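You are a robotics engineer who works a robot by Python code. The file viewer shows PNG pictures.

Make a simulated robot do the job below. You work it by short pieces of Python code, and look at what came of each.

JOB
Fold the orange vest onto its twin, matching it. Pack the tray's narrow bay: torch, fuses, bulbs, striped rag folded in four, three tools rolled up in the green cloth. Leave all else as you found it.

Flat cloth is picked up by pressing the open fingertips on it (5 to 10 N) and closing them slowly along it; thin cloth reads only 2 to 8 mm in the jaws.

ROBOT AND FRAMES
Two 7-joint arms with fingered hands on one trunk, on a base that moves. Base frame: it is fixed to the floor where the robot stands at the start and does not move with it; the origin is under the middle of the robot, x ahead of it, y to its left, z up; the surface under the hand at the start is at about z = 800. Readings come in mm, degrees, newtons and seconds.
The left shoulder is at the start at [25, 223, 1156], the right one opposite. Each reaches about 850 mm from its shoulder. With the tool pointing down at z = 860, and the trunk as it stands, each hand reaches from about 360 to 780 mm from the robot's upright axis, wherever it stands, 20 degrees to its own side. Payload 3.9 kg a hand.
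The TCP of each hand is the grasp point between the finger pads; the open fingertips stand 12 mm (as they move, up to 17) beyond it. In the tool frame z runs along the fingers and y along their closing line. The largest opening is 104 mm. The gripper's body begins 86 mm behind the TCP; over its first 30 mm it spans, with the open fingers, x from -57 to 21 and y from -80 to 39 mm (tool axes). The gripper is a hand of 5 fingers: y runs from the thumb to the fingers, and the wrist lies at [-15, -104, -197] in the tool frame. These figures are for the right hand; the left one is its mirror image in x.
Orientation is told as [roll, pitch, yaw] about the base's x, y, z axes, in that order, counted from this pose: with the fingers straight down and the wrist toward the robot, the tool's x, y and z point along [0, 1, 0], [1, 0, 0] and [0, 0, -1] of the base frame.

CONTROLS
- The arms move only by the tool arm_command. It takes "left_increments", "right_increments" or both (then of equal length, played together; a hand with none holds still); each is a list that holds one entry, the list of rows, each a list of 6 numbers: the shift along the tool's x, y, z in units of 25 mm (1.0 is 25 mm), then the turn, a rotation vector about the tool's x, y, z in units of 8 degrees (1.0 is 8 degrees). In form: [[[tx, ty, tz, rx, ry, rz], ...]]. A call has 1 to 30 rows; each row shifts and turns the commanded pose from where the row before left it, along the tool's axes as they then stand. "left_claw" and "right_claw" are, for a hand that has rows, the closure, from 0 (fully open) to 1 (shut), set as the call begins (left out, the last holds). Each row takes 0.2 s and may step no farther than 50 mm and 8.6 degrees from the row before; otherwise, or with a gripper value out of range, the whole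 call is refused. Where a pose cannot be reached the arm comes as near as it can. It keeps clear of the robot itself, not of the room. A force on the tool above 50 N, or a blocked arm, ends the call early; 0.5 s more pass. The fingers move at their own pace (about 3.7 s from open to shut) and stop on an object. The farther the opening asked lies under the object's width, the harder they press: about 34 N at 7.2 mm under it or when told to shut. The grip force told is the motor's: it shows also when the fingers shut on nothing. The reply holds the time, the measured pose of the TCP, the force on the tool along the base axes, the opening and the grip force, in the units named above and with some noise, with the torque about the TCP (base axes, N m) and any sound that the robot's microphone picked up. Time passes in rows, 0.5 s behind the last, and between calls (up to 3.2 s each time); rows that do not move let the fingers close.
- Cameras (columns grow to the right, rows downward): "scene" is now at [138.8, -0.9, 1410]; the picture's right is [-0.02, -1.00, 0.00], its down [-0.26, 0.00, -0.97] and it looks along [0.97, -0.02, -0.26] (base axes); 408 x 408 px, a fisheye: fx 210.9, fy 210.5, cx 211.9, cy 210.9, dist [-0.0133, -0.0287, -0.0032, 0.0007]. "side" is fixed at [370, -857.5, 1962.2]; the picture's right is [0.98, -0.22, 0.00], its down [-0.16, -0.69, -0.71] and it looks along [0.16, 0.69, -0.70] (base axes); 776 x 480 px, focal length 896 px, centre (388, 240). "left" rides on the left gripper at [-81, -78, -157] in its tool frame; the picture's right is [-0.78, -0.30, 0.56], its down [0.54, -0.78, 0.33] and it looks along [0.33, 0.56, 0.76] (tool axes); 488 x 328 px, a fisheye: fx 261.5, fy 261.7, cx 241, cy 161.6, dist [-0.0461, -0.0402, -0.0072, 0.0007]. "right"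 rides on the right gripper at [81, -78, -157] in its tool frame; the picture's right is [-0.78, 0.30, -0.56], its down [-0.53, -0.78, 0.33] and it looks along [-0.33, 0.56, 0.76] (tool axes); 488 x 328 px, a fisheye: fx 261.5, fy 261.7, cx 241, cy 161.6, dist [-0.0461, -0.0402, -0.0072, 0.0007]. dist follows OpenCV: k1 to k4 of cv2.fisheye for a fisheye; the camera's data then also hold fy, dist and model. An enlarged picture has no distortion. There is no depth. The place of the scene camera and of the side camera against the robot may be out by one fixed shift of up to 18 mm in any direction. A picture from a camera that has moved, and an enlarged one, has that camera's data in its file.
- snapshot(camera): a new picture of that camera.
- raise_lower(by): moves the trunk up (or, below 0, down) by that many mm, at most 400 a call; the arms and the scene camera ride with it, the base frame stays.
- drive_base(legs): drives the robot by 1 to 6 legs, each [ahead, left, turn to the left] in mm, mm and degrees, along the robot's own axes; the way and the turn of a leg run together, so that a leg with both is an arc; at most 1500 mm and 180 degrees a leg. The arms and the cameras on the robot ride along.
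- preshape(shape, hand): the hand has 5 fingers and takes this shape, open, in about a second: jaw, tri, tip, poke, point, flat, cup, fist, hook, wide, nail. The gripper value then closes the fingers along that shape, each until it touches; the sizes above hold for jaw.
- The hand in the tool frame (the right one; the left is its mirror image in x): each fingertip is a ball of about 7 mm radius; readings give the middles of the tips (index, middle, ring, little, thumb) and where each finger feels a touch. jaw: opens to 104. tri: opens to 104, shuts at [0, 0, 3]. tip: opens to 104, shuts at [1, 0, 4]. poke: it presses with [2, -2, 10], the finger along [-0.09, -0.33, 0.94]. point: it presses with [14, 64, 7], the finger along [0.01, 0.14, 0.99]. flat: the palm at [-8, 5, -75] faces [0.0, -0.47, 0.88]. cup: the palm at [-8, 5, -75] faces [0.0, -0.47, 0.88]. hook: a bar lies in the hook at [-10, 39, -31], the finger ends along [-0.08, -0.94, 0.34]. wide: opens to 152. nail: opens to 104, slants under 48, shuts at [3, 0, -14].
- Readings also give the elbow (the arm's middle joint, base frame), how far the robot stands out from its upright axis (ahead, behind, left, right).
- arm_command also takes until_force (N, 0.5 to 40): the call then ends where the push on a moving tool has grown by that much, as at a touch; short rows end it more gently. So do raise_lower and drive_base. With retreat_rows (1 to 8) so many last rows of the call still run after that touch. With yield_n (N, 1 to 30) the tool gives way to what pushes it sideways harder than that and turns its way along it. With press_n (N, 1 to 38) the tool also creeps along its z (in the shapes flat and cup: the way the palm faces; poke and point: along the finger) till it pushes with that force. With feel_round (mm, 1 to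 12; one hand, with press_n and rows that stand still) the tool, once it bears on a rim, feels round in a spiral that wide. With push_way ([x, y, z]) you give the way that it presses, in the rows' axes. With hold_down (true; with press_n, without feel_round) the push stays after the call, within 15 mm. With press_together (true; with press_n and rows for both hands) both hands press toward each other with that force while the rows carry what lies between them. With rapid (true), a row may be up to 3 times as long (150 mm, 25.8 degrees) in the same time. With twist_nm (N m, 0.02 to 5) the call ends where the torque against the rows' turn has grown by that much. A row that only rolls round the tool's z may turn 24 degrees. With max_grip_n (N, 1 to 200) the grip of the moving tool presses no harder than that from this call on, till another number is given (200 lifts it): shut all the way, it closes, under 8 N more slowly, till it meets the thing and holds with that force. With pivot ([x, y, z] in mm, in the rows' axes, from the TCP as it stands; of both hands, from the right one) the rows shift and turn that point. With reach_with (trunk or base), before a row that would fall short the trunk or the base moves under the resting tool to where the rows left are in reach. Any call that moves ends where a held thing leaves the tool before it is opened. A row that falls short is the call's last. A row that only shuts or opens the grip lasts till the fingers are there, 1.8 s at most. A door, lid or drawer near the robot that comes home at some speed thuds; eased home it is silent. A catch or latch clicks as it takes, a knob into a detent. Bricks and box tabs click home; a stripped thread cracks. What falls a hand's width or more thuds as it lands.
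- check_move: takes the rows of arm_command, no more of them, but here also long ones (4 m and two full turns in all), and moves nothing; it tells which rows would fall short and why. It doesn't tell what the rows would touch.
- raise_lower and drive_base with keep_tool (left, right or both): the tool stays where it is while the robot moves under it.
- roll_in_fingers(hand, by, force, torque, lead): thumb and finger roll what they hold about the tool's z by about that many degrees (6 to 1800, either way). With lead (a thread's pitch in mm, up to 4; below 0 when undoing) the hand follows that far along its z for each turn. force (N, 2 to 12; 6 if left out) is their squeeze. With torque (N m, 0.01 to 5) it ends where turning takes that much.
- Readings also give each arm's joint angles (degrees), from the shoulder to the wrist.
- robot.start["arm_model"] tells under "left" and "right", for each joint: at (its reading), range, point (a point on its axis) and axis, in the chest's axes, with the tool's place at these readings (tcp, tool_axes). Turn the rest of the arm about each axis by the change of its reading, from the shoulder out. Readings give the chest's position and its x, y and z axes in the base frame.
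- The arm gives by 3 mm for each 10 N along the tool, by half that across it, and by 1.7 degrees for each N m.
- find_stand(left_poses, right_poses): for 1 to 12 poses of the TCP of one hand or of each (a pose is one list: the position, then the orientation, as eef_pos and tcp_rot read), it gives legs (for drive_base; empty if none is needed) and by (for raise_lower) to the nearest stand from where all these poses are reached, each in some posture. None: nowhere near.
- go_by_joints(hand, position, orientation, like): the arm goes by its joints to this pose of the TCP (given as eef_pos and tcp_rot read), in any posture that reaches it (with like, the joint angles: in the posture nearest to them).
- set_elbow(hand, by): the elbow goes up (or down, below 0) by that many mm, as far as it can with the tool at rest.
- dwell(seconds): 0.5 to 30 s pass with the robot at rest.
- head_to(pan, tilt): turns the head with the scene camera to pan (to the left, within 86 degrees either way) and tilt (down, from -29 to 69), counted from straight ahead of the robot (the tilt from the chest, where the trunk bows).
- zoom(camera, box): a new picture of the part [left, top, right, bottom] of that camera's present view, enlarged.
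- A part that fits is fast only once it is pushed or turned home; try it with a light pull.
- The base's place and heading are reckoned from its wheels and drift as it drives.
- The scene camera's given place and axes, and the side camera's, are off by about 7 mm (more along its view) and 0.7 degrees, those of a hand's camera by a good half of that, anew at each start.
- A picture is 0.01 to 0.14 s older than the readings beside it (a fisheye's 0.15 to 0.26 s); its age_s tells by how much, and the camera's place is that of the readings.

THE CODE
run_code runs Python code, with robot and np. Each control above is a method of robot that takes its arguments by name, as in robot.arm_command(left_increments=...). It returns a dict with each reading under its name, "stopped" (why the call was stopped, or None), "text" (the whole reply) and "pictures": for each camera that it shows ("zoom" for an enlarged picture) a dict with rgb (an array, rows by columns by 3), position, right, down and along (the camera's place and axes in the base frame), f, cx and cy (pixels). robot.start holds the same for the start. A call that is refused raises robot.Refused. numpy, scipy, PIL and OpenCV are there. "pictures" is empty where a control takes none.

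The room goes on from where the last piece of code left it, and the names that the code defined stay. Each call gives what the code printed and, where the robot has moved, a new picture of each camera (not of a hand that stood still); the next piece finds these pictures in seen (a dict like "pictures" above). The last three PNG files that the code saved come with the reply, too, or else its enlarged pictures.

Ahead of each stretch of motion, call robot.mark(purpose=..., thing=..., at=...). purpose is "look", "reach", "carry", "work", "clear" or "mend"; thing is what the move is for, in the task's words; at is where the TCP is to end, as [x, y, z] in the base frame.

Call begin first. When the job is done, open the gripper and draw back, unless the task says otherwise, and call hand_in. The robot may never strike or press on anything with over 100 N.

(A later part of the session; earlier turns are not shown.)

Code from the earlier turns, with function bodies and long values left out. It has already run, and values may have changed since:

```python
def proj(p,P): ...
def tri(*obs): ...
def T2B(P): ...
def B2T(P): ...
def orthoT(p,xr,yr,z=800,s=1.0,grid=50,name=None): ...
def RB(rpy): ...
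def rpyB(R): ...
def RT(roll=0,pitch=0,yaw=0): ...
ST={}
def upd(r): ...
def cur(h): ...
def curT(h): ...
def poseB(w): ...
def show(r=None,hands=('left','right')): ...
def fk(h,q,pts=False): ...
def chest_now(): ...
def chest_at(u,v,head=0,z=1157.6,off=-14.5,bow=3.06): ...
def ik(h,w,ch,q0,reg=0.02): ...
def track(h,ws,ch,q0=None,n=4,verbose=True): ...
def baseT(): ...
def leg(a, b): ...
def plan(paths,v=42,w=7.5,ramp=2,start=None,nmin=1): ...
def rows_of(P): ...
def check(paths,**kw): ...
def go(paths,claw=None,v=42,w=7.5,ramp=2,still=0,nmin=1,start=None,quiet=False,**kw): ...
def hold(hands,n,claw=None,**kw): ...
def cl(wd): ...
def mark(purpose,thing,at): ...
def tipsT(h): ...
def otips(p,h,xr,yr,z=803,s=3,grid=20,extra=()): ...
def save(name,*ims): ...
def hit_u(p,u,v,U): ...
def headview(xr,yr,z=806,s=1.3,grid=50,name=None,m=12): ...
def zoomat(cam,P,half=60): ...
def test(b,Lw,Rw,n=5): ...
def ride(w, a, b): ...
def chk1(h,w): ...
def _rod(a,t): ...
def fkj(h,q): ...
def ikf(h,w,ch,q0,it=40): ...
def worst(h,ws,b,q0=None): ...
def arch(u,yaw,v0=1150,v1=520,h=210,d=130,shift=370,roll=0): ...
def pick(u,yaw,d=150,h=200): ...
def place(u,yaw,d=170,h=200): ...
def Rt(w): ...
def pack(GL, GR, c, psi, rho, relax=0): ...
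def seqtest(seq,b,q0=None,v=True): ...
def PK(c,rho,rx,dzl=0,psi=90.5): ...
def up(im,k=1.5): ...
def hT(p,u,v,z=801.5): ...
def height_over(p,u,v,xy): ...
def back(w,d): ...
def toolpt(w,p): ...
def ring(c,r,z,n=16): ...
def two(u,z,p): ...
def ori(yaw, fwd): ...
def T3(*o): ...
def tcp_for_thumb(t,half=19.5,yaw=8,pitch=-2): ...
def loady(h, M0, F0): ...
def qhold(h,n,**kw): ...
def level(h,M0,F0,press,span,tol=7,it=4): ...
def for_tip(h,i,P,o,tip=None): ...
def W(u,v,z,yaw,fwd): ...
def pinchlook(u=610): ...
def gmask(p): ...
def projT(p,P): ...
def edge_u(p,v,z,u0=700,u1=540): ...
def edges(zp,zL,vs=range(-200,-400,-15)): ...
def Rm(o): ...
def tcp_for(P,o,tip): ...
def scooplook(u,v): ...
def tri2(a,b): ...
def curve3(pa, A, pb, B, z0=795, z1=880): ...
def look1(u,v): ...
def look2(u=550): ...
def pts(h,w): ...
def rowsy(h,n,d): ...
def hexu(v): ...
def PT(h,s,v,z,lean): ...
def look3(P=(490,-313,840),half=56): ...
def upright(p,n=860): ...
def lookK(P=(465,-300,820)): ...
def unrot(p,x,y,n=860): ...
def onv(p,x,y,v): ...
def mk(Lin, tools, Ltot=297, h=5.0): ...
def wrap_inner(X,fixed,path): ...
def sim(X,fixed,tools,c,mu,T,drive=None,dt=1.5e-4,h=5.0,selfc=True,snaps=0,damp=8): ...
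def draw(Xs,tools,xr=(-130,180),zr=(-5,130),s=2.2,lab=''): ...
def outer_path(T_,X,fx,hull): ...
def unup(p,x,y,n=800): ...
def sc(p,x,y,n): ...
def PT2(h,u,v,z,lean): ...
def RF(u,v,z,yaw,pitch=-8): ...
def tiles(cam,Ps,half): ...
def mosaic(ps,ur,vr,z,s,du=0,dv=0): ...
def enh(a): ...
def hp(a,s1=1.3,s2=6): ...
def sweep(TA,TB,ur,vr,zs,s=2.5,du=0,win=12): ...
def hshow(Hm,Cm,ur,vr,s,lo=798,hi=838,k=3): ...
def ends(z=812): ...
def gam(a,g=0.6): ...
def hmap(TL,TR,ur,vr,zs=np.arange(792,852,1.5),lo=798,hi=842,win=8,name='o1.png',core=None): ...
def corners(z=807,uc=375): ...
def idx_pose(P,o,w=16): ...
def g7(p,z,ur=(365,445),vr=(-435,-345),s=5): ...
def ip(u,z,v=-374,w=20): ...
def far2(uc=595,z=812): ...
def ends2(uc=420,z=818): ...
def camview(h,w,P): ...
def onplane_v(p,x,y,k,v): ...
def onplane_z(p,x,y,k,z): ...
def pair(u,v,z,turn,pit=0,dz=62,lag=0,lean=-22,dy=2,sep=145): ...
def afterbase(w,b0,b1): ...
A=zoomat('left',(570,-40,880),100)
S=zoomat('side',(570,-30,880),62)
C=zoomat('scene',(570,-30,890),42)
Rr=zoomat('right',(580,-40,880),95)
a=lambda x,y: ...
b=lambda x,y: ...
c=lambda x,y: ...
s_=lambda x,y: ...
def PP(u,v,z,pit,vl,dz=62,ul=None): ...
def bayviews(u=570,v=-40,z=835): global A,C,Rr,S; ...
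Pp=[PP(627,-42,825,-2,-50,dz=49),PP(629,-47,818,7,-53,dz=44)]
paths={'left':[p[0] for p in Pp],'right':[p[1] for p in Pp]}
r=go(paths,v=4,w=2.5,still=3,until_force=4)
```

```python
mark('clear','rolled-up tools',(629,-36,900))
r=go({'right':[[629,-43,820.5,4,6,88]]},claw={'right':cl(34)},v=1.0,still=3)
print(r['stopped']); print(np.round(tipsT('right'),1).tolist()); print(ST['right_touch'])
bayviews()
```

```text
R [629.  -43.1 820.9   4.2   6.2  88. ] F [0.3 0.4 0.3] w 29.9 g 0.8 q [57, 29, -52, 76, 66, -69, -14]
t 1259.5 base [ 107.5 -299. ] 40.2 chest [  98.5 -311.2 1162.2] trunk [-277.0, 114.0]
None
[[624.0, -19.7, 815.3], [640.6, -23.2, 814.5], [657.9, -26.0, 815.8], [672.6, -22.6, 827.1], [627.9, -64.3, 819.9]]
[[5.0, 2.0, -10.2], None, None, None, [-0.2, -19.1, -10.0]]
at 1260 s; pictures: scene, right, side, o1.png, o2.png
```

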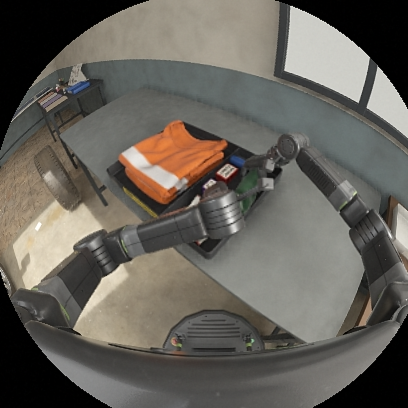

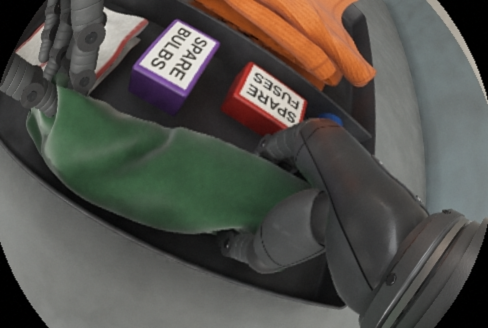

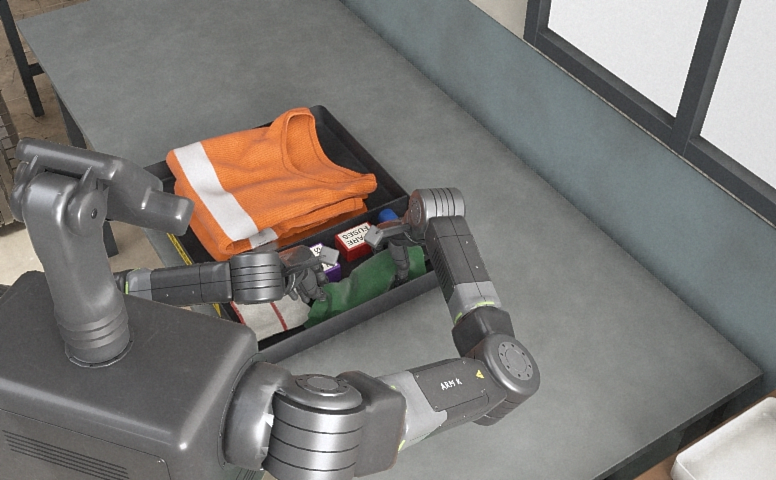

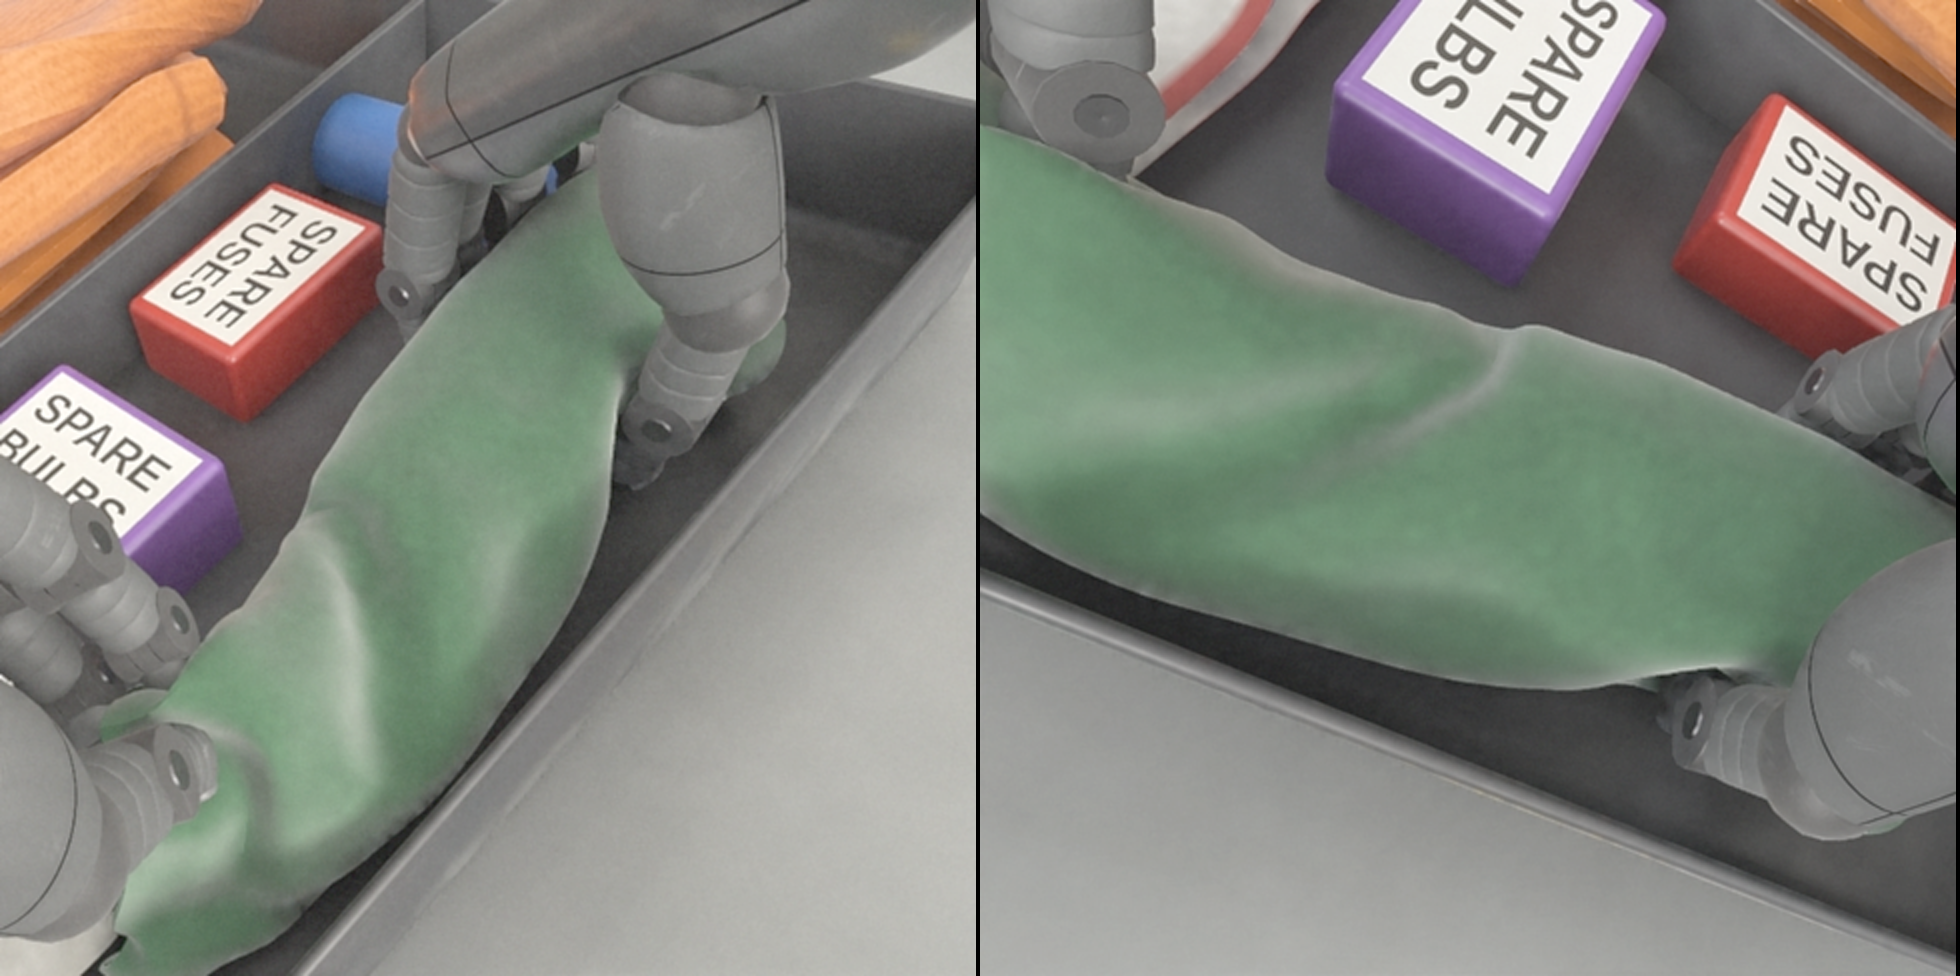

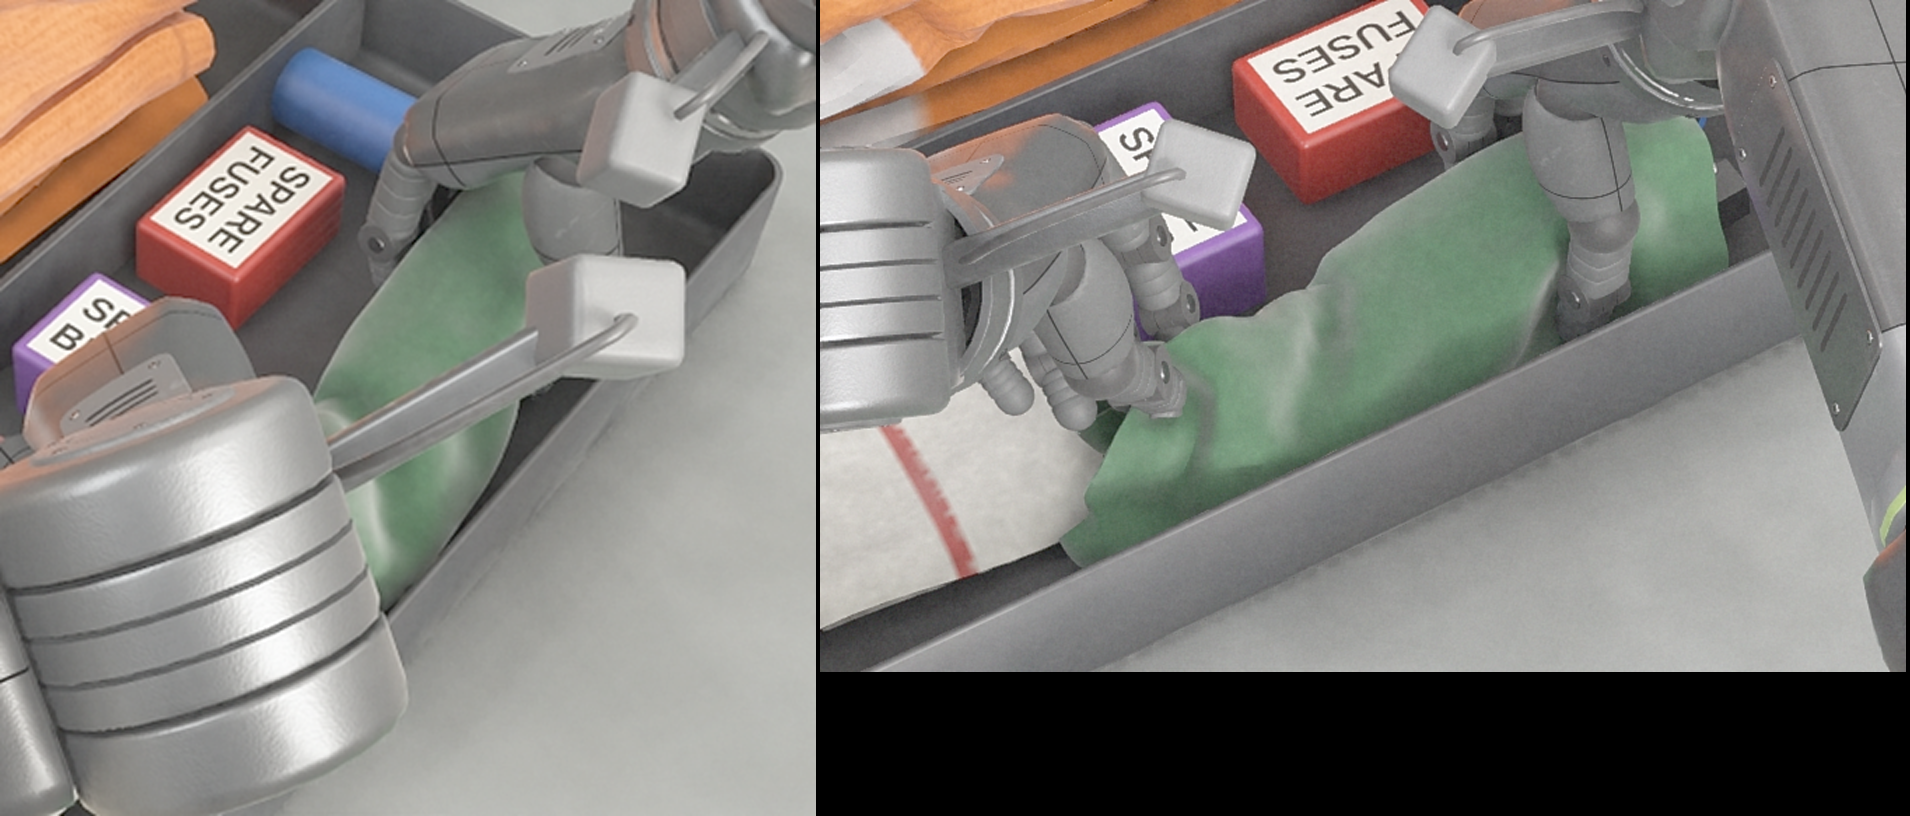

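```python
r=go({'right':[[627,-42,823,4,6,88]]},claw={'right':cl(56)},v=1.0,still=3)
print(np.round(tipsT('right'),1).tolist()); print(ST['right_touch'])
r=go({'right':[[627,-41,845,5,6,88]]},v=5,still=2)
print(r['stopped']); print(np.round(tipsT('right'),1).tolist()); print(ST['right_touch'])
bayviews()
```

```text
R [626.5 -41.9 823.1   3.8   5.9  87.8] F [ 0.2  0.3 -0.1] w 55.9 g 0.0 q [57, 29, -52, 77, 66, -69, -13]
t 1262.4 base [ 107.5 -299.1] 40.2 chest [  98.5 -311.3 1162.2] trunk [-277.0, 114.0]
[[621.2, -7.3, 815.7], [638.6, -7.6, 814.6], [655.7, -7.9, 818.3], [671.7, -6.2, 828.0], [623.3, -77.6, 824.5]]
[[5.0, 2.0, -10.2], None, None, None, [-0.2, -19.1, -10.0]]
R [627.7 -40.9 844.8   5.1   5.7  87.9] F [0.1 0.6 0. ] w 56.4 g 0.1 q [59, 30, -52, 77, 69, -70, -13]
t 1264.4 base [ 107.5 -299. ] 40.2 chest [  98.5 -311.2 1162.4] trunk [-277.0, 114.0]
None
[[622.3, -6.2, 837.7], [639.6, -6.5, 836.1], [656.8, -6.9, 839.5], [673.1, -5.1, 848.8], [624.6, -76.5, 846.1]]
[[5.0, 2.0, -10.2], None, None, None, [-0.2, -19.1, -10.0]]
at 1264 s; pictures: scene, right, side, o1.png, o2.png
```

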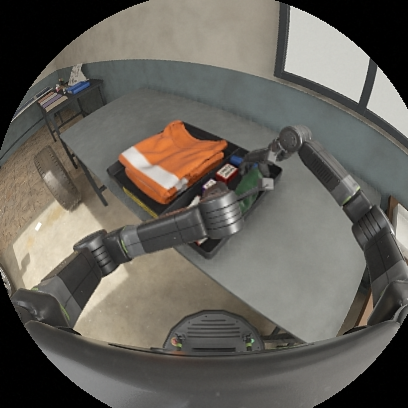

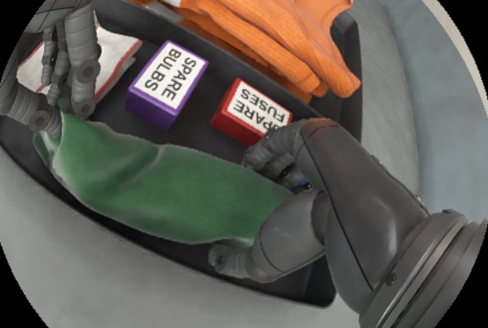

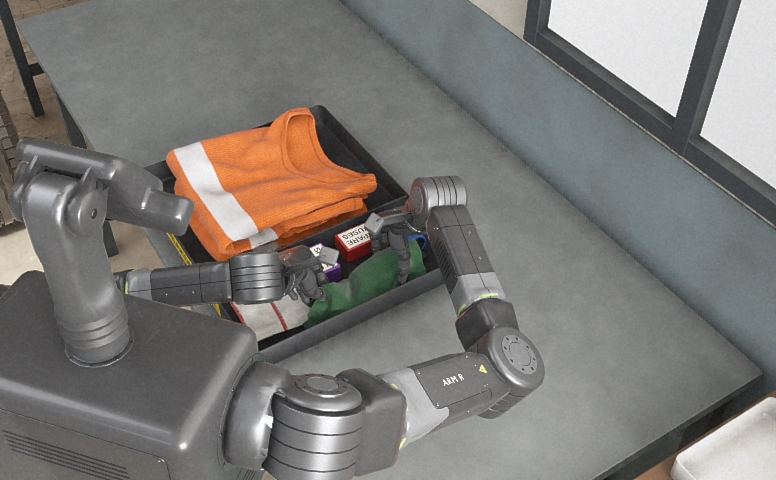

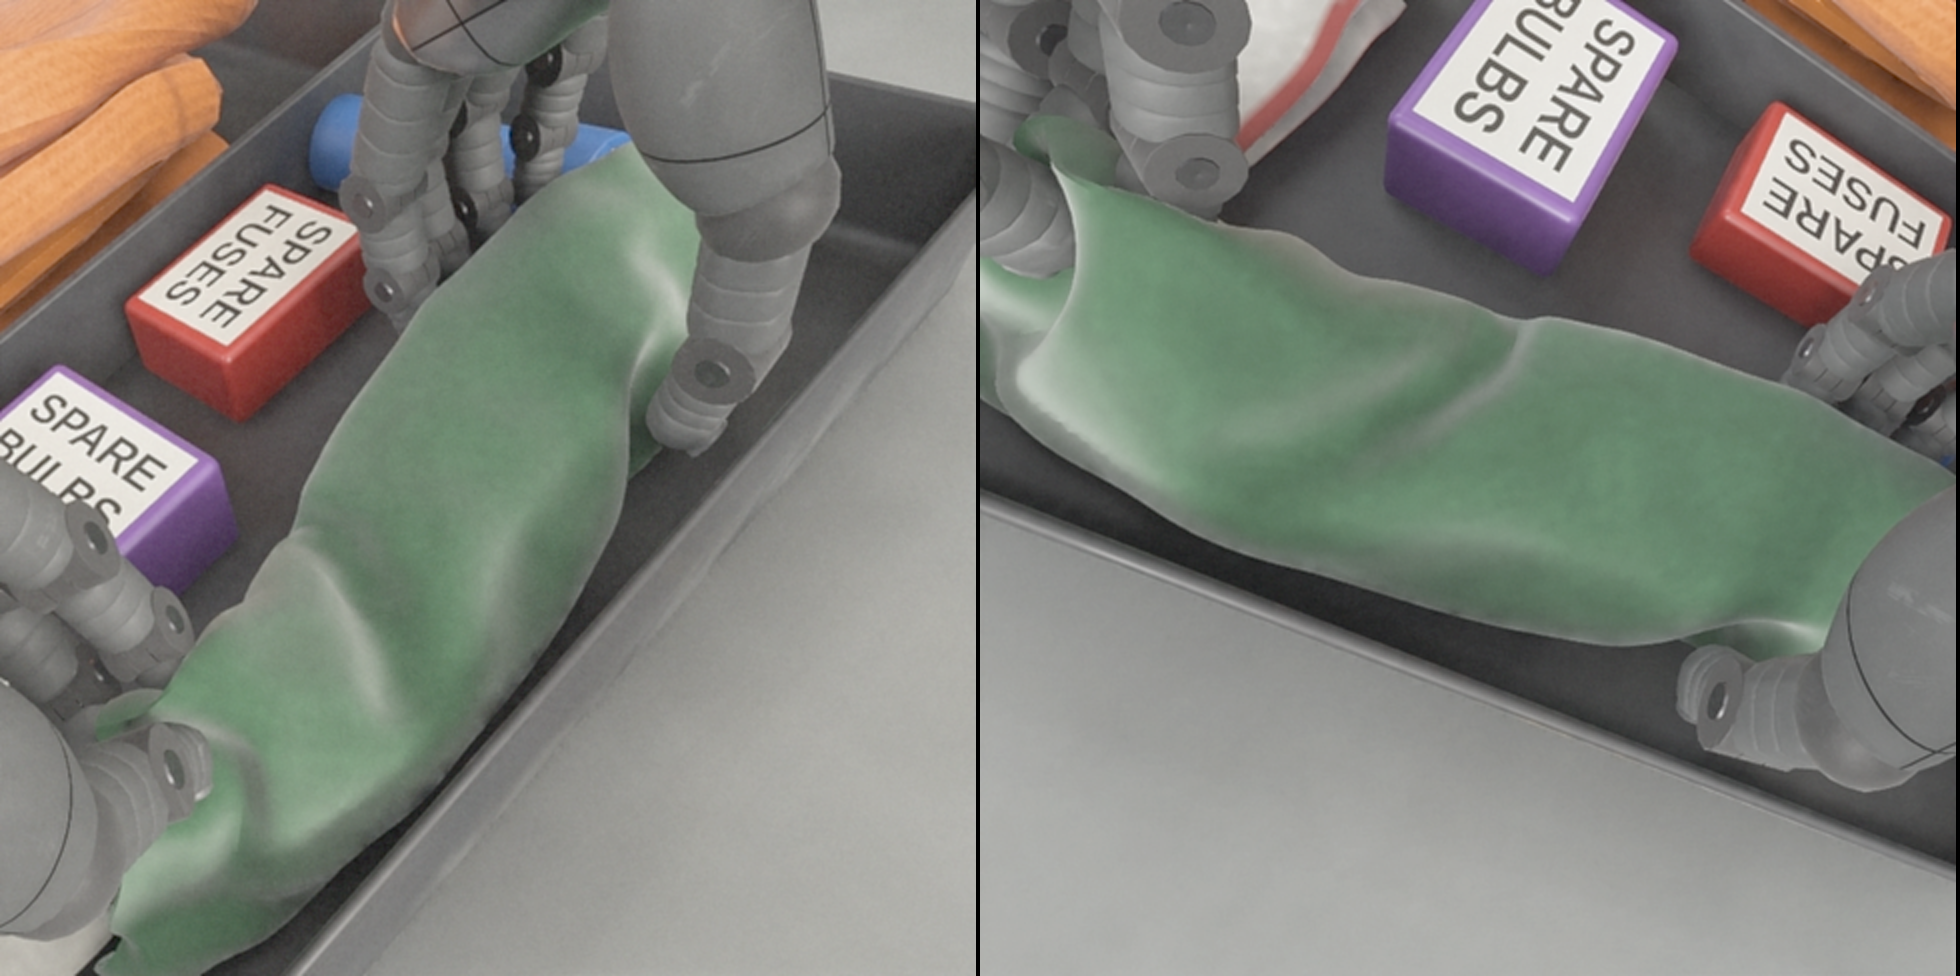

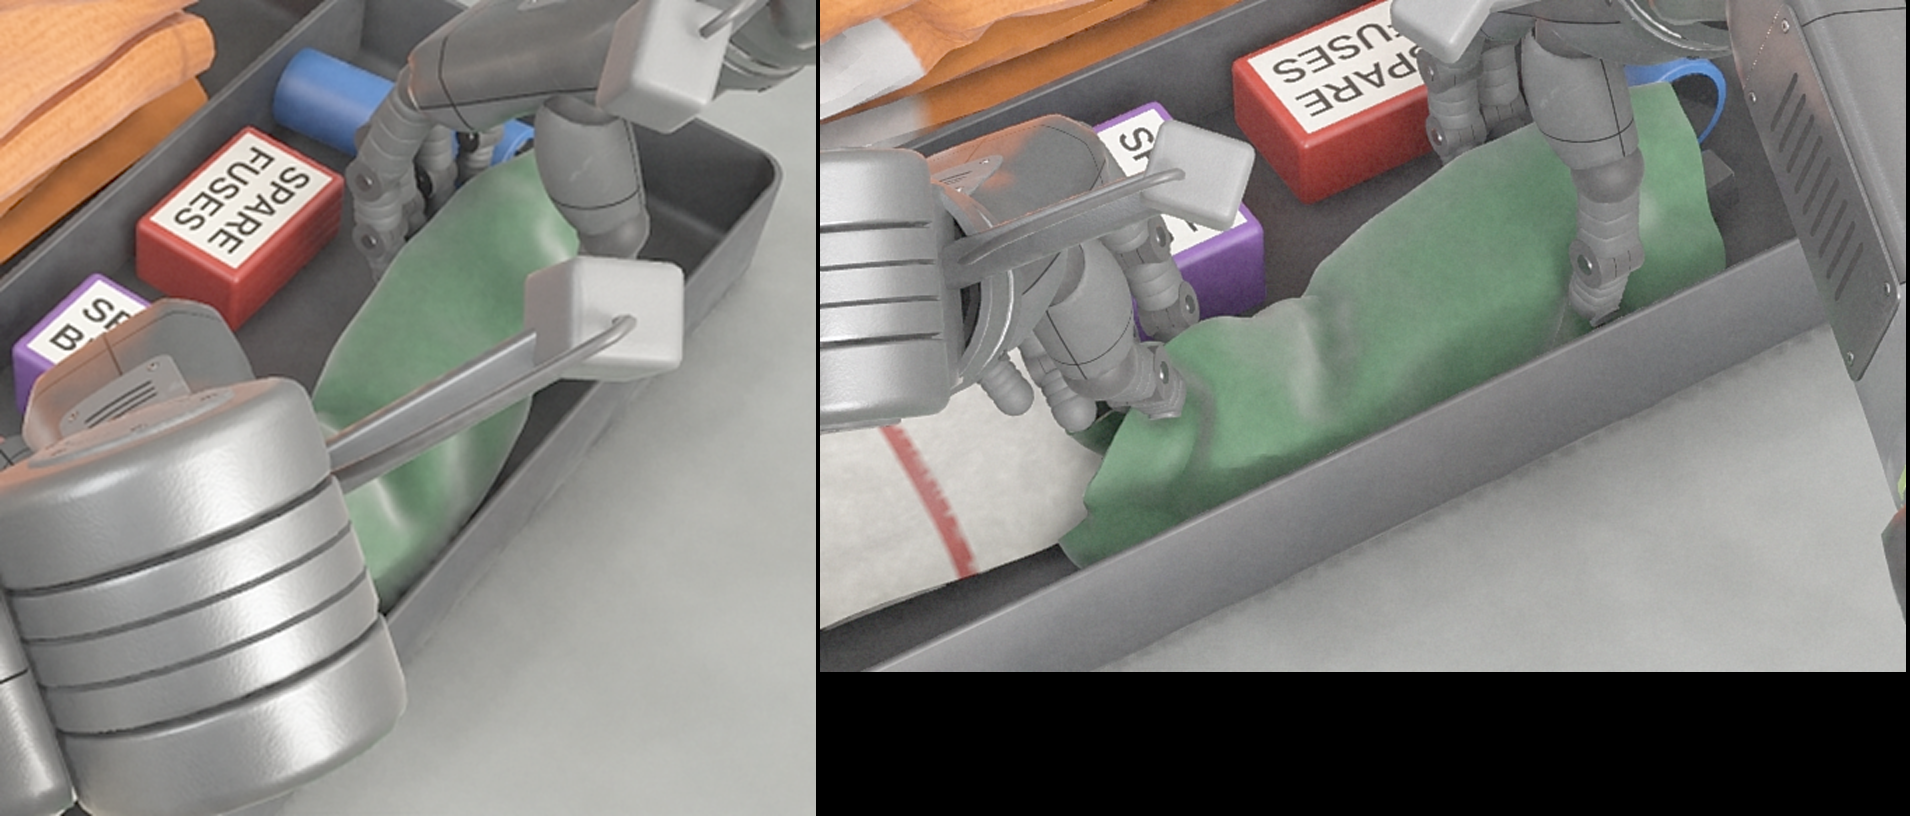

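```python
r=go({'right':[[628,-41,875,5,5,88],[650,-60,930,8,3,85]]},v=14,still=2)
S2=zoomat('side',(690,-35,820),26); save('o1.png',up(gam(S2['rgb'],.5),2))
A2=zoomat('left',(660,-40,820),50); R2=zoomat('right',(660,-40,820),70); C2=zoomat('scene',(660,-40,820),24)
save('o2.png',up(gam(A2['rgb'],.55),1.3),up(gam(R2['rgb'],.55),1.3),up(gam(C2['rgb'],.55),1.55))
```

```text
R [649.9 -60.2 929.9   8.2   2.9  85.1] F [0.3 0.4 0.4] w 56.4 g 0.0 q [64, 34, -46, 80, 75, -78, -10]
t 1266.8 base [ 107.5 -299. ] 40.2 chest [  98.7 -311.5 1162.4] trunk [-277.0, 114.0]
at 1267 s; pictures: scene, right, side, o1.png, o2.png
```

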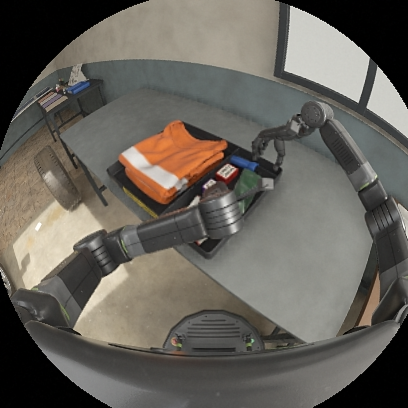

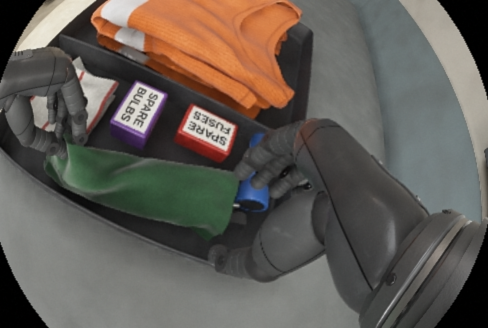

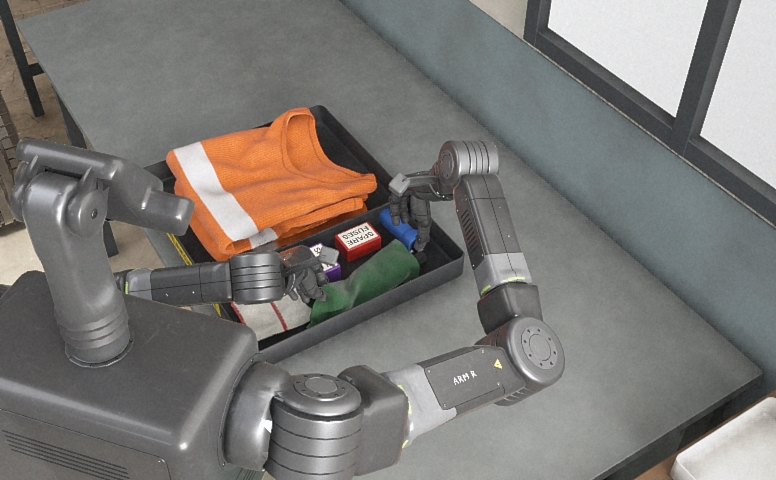

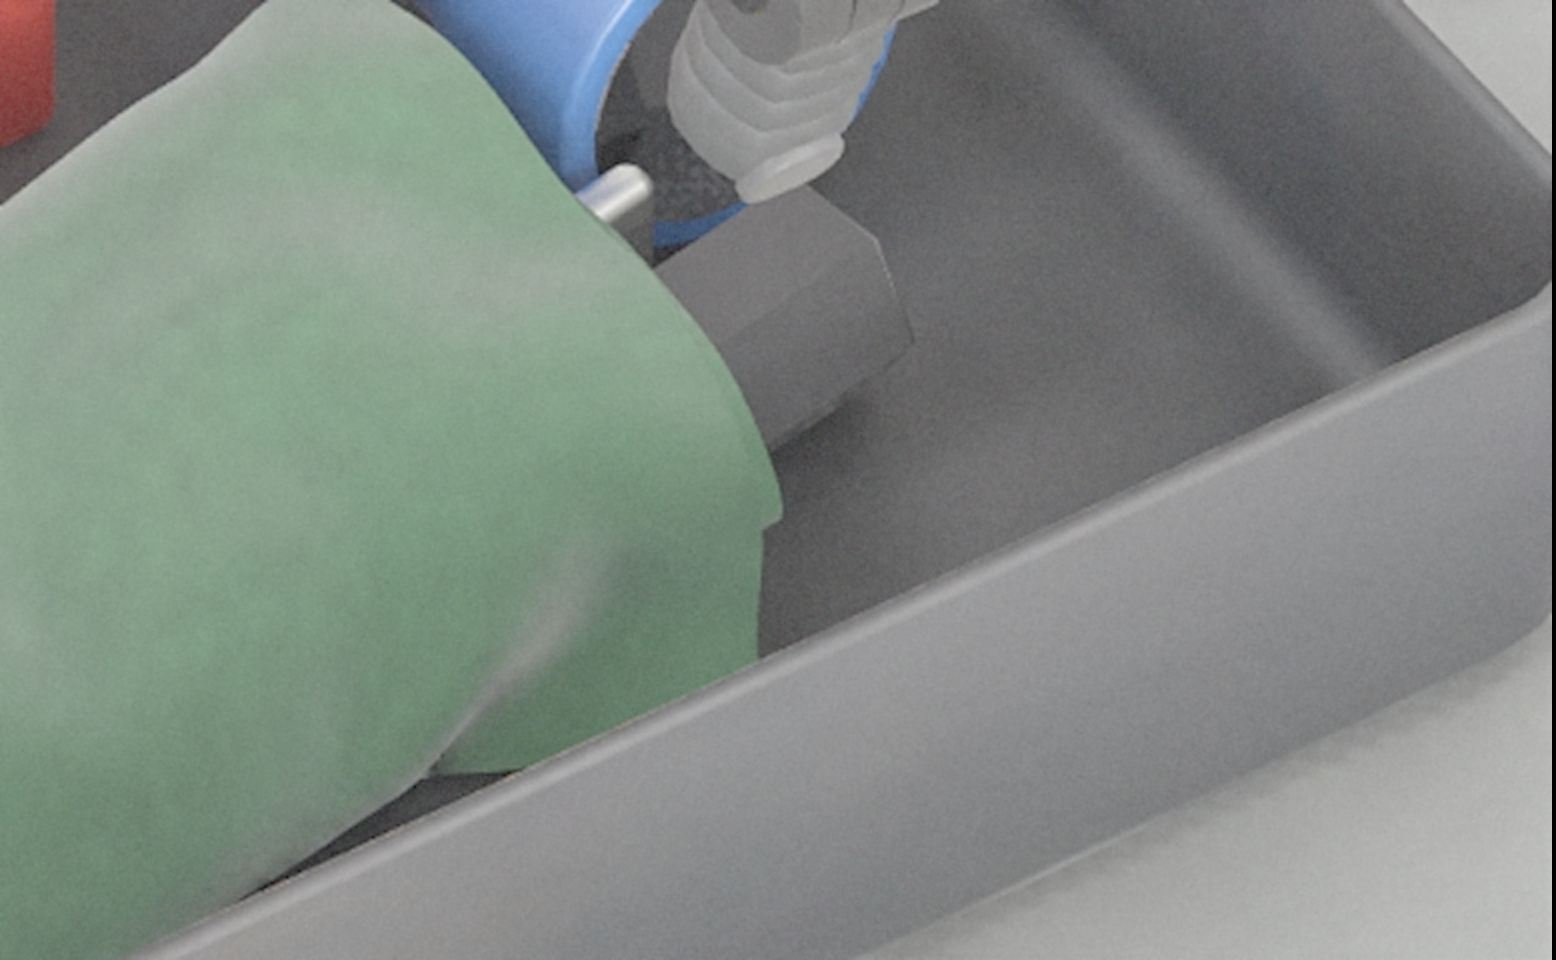

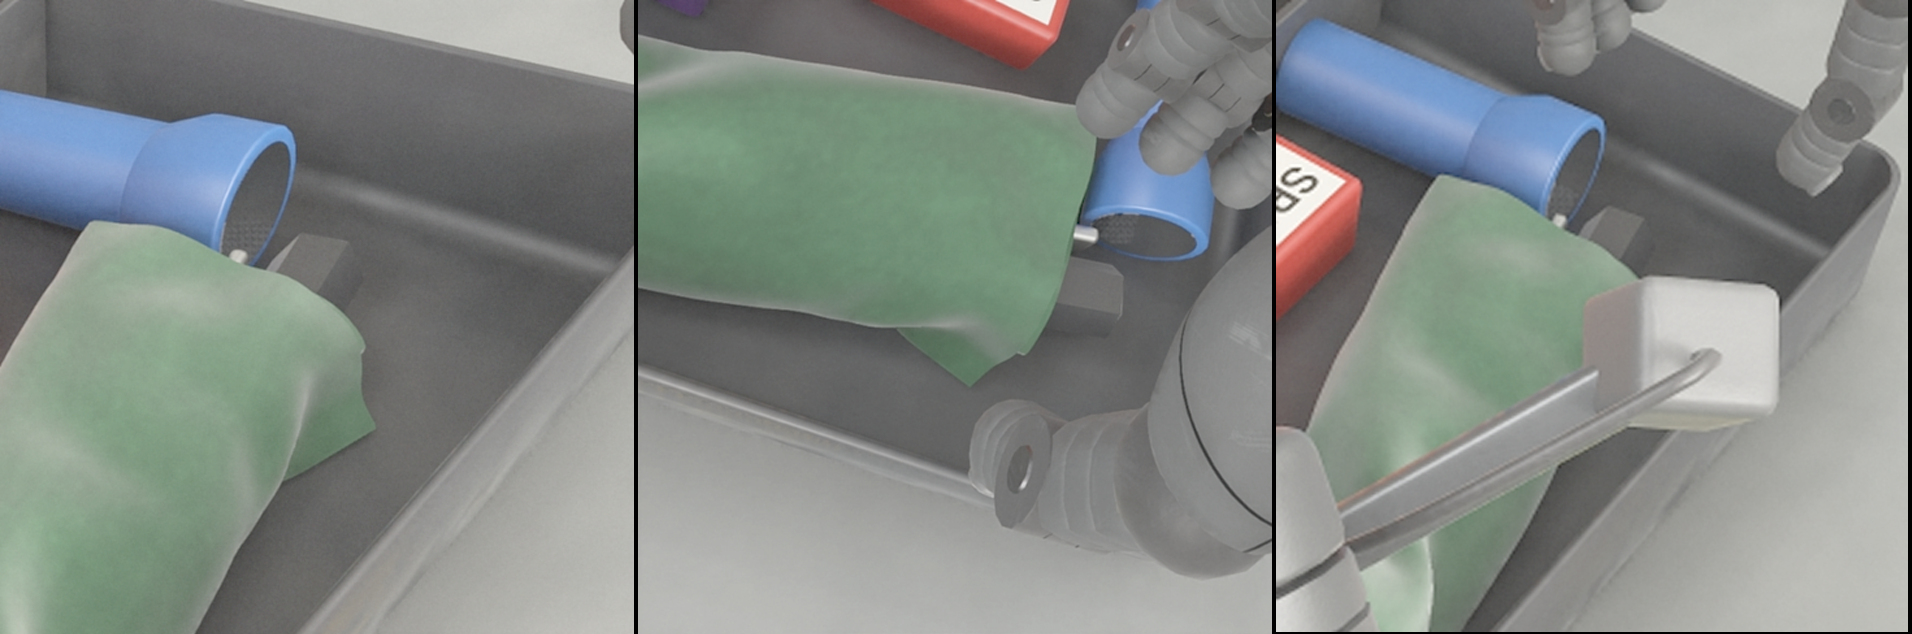

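```python
A2=zoomat('left',(690,-35,820),22); R2=zoomat('right',(690,-35,820),34)
save('o1.png',up(gam(A2['rgb'],.5),2),up(gam(R2['rgb'],.5),2))
save('o2.png',gam(orthoT(R2,(650,740),(-85,5),z=826,s=10,grid=10),.5),gam(orthoT(A2,(650,740),(-85,5),z=826,s=10,grid=10),.5))
```

```text
at 1267 s; pictures: o1.png, o2.png
```

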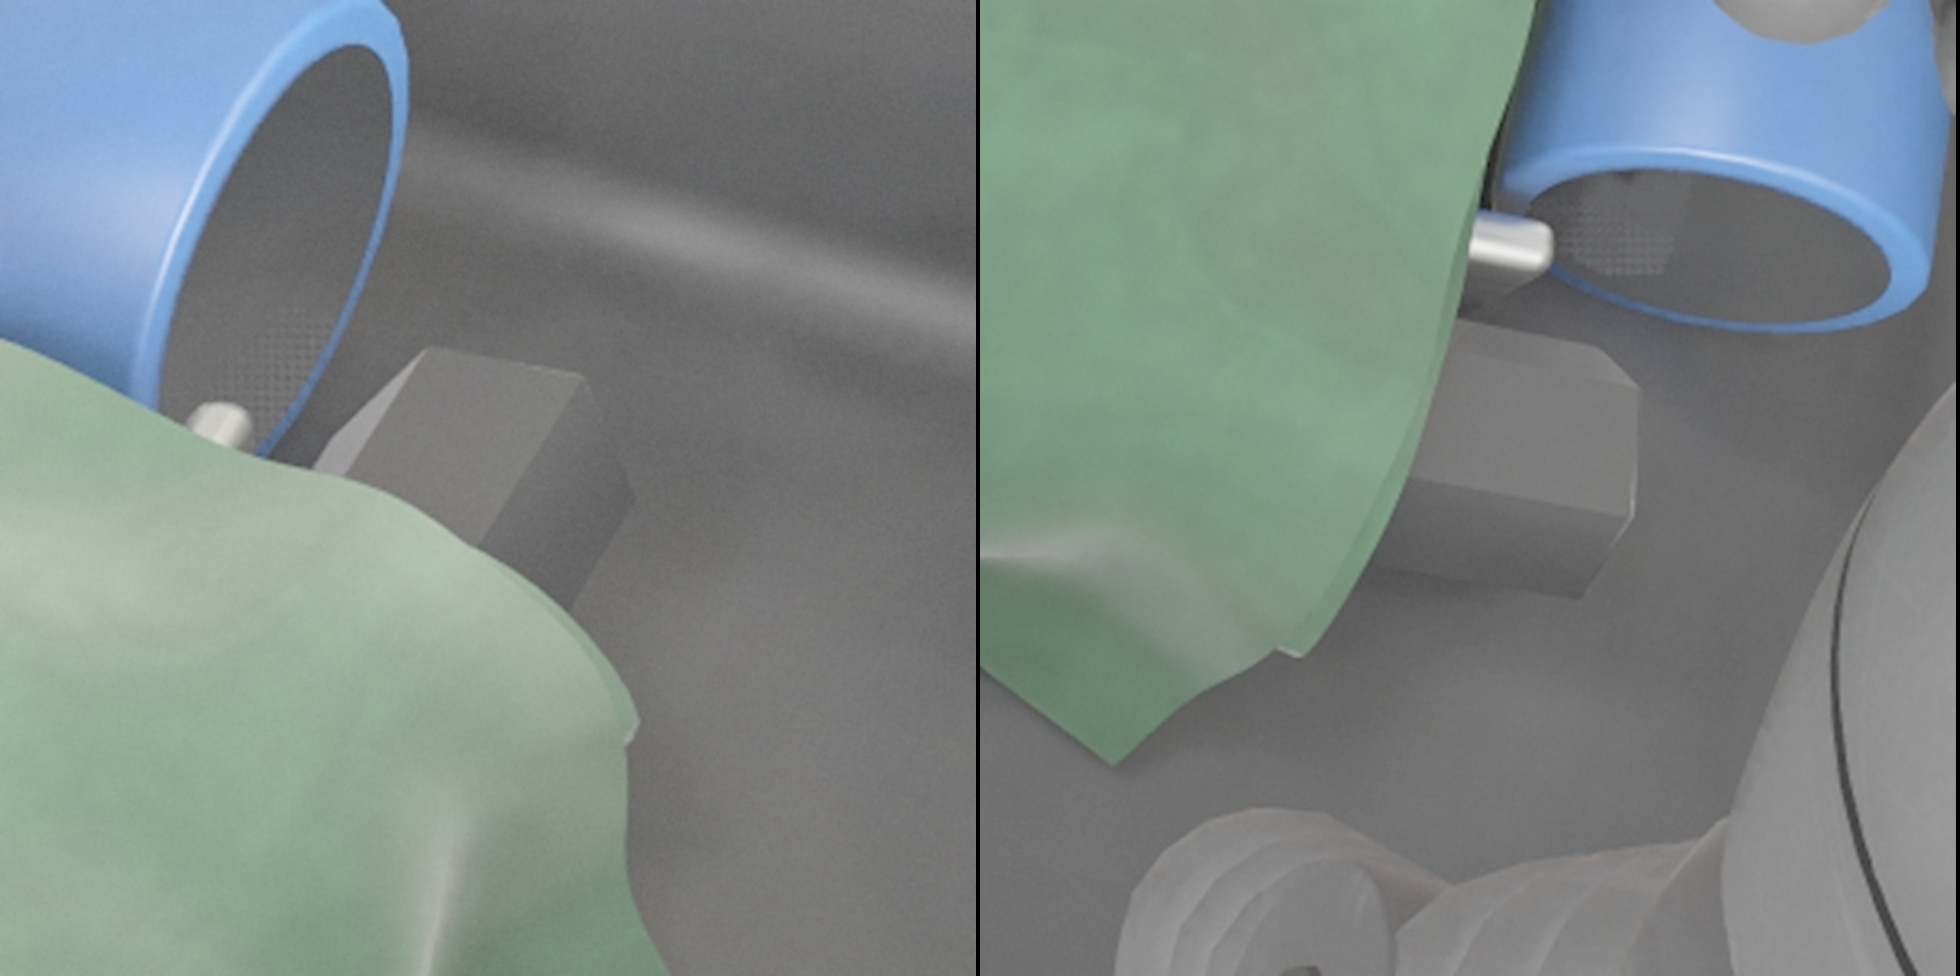

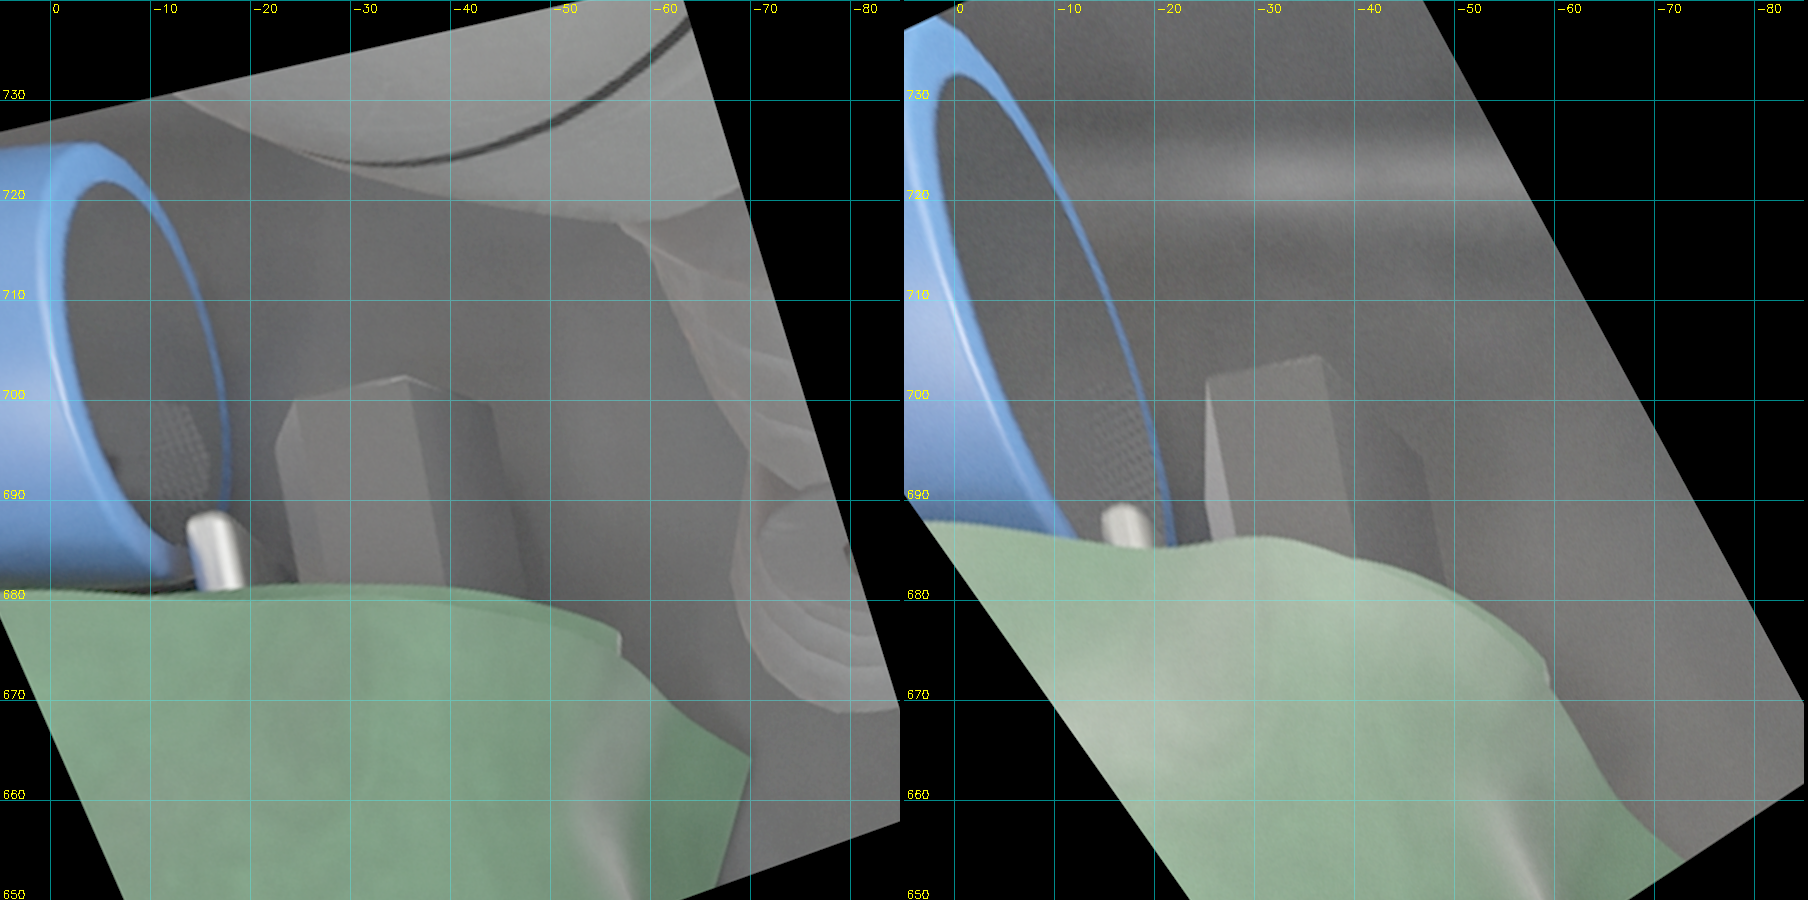

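```python
ch=chest_at(107.5,-299,40.2,z=1162.3)
tipP=[14,64,0]
for o in ([0,50,0],[0,50,10],[0,40,10],[0,50,25],[-10,45,15],[10,45,15],[0,35,5]):
    w1=tcp_for((715,-29,816),o,tipP); w2=tcp_for((674,-36,815),o,tipP); w0=tcp_for((722,-29,880),o,tipP)
    mid=(curT('right')+np.array(w0))/2
    out=track('right',[curT('right'),mid,w0,w1,w2],ch,verbose=False)
    print(o,np.round(w1[:3]),[(np.round(q).astype(int).tolist(),round(e),round(ea)) for q,e,ea in out[2:]], np.round(Rm(o)@np.array([0.01,0.14,0.99]),2))
```

```text
[0, 50, 0] [674. -43. 865.] [([89, 4, -52, 7, 61, -100, 43], 2, 0), ([83, 4, -52, 7, 60, -94, 42], 2, 0), ([71, 15, -50, 44, 62, -103, 61], 0, 0)] [-0.7  0.  -0.7]
[0, 50, 10] [677. -50. 865.] [([89, 4, -53, 7, 60, -100, 33], 7, 1), ([83, 3, -52, 7, 58, -94, 33], 7, 1), ([73, 13, -50, 39, 60, -103, 49], 0, 0)] [-0.7 -0.1 -0.7]
[0, 40, 10] [669. -51. 857.] [([79, 15, -53, 42, 58, -103, 49], 0, 0), ([73, 15, -54, 41, 57, -96, 49], 0, 0), ([68, 19, -53, 59, 57, -101, 59], 0, 0)] [-0.5 -0.1 -0.8]
[0, 50, 25] [684. -59. 865.] [([89, 4, -59, 7, 63, -100, 19], 15, 2), ([83, 3, -57, 7, 61, -95, 19], 15, 2), ([76, 10, -55, 30, 61, -102, 31], 0, 0)] [-0.6 -0.3 -0.7]
[-10, 45, 15] [677. -54. 863.] [([89, 0, -59, 7, 56, -100, 24], 7, 1), ([84, 0, -58, 7, 54, -94, 25], 7, 1), ([75, 10, -56, 38, 55, -104, 40], 0, 0)] [-0.5 -0.3 -0.8]
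[10, 45, 15] [673. -54. 860.] [([78, 17, -50, 39, 65, -100, 47], 0, 0), ([73, 17, -51, 39, 63, -94, 46], 0, 0), ([66, 22, -50, 57, 64, -98, 57], 0, 0)] [-0.6  0.  -0.8]
[0, 35, 5] [664. -48. 853.] [([76, 18, -52, 52, 54, -103, 59], 0, 0), ([70, 17, -53, 52, 52, -97, 60], 0, 0), ([65, 20, -52, 66, 53, -101, 68], 0, 0)] [-0.5 -0.  -0.9]
at 1267 s; pictures: none, as the robot has not moved
```

```python
oP=[-8,41,12]
w0=tcp_for((722,-28,880),oP,tipP); w1=tcp_for((716,-29,816),oP,tipP); w2=tcp_for((674,-36,815),oP,tipP)
mid=[668,-55,935,0,22,48]
out=track('right',[curT('right'),mid,np.round(w0),np.round(w1),np.round(w2)],ch)
mark('mend','tools in the roll',w1)
r=upd(robot.preshape(shape='point',hand='right')); print(ST['right_fingertips'])
print(check({'right':[mid,w0,w1]},v=30)['text'][:200])
```

```text
r [649.9 -60.2 929.9   8.2   2.9  85.1] err 0 0 [ 64  34 -46  80  75 -78 -10] elbow [ 574. -425. 1037.] wrist [ 685. -158. 1128.]
r [668. -55. 935.   0.  22.  48.] err 0 0 [ 74  25 -55  69  57 -94  26] elbow [ 573. -359. 1074.] wrist [ 664.  -82. 1157.]
r [679. -51. 923.  -8.  41.  12.] err 0 0 [  85    7  -57   25   55 -102   37] elbow [ 535. -263. 1124.] wrist [ 726.  -28. 1141.]
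r [673. -52. 859.  -8.  41.  12.] err 0 0 [ 79   7 -58  24  54 -96  37] elbow [ 529. -264. 1092.] wrist [ 720.  -29. 1077.]
r [631. -59. 858.  -8.  41.  12.] err 0 0 [  72   14  -57   49   56 -103   50] elbow [ 545. -308. 1055.] wrist [ 678.  -36. 1076.]
[[14.3, 65.8, -1.9], [-10.0, -7.1, -55.4], [-24.2, -10.7, -56.3], [-37.1, -11.5, -62.9], [18.6, 33.2, -26.7]]
15 rows; every row is in reach
right fingertips at the last pose, as now bent (base frame): [[690.0, 201.0, 815.0], [683.0, 178.0, 906.0], [690.0, 165.0, 912.0], [700.0, 158.0, 918.0], [678.0, 204.0, 856.0]]
every row is in reach
right fingertips at the last pose, as now bent (base frame): [[690.0, 201.0, 815.0], [683.0, 178.0, 906.0], [690.0, 165.0, 912.0], [700.0, 158.0, 918.0], [678.0, 204.0, 856.0]]
at 1268 s; pictures: scene, right, side
```

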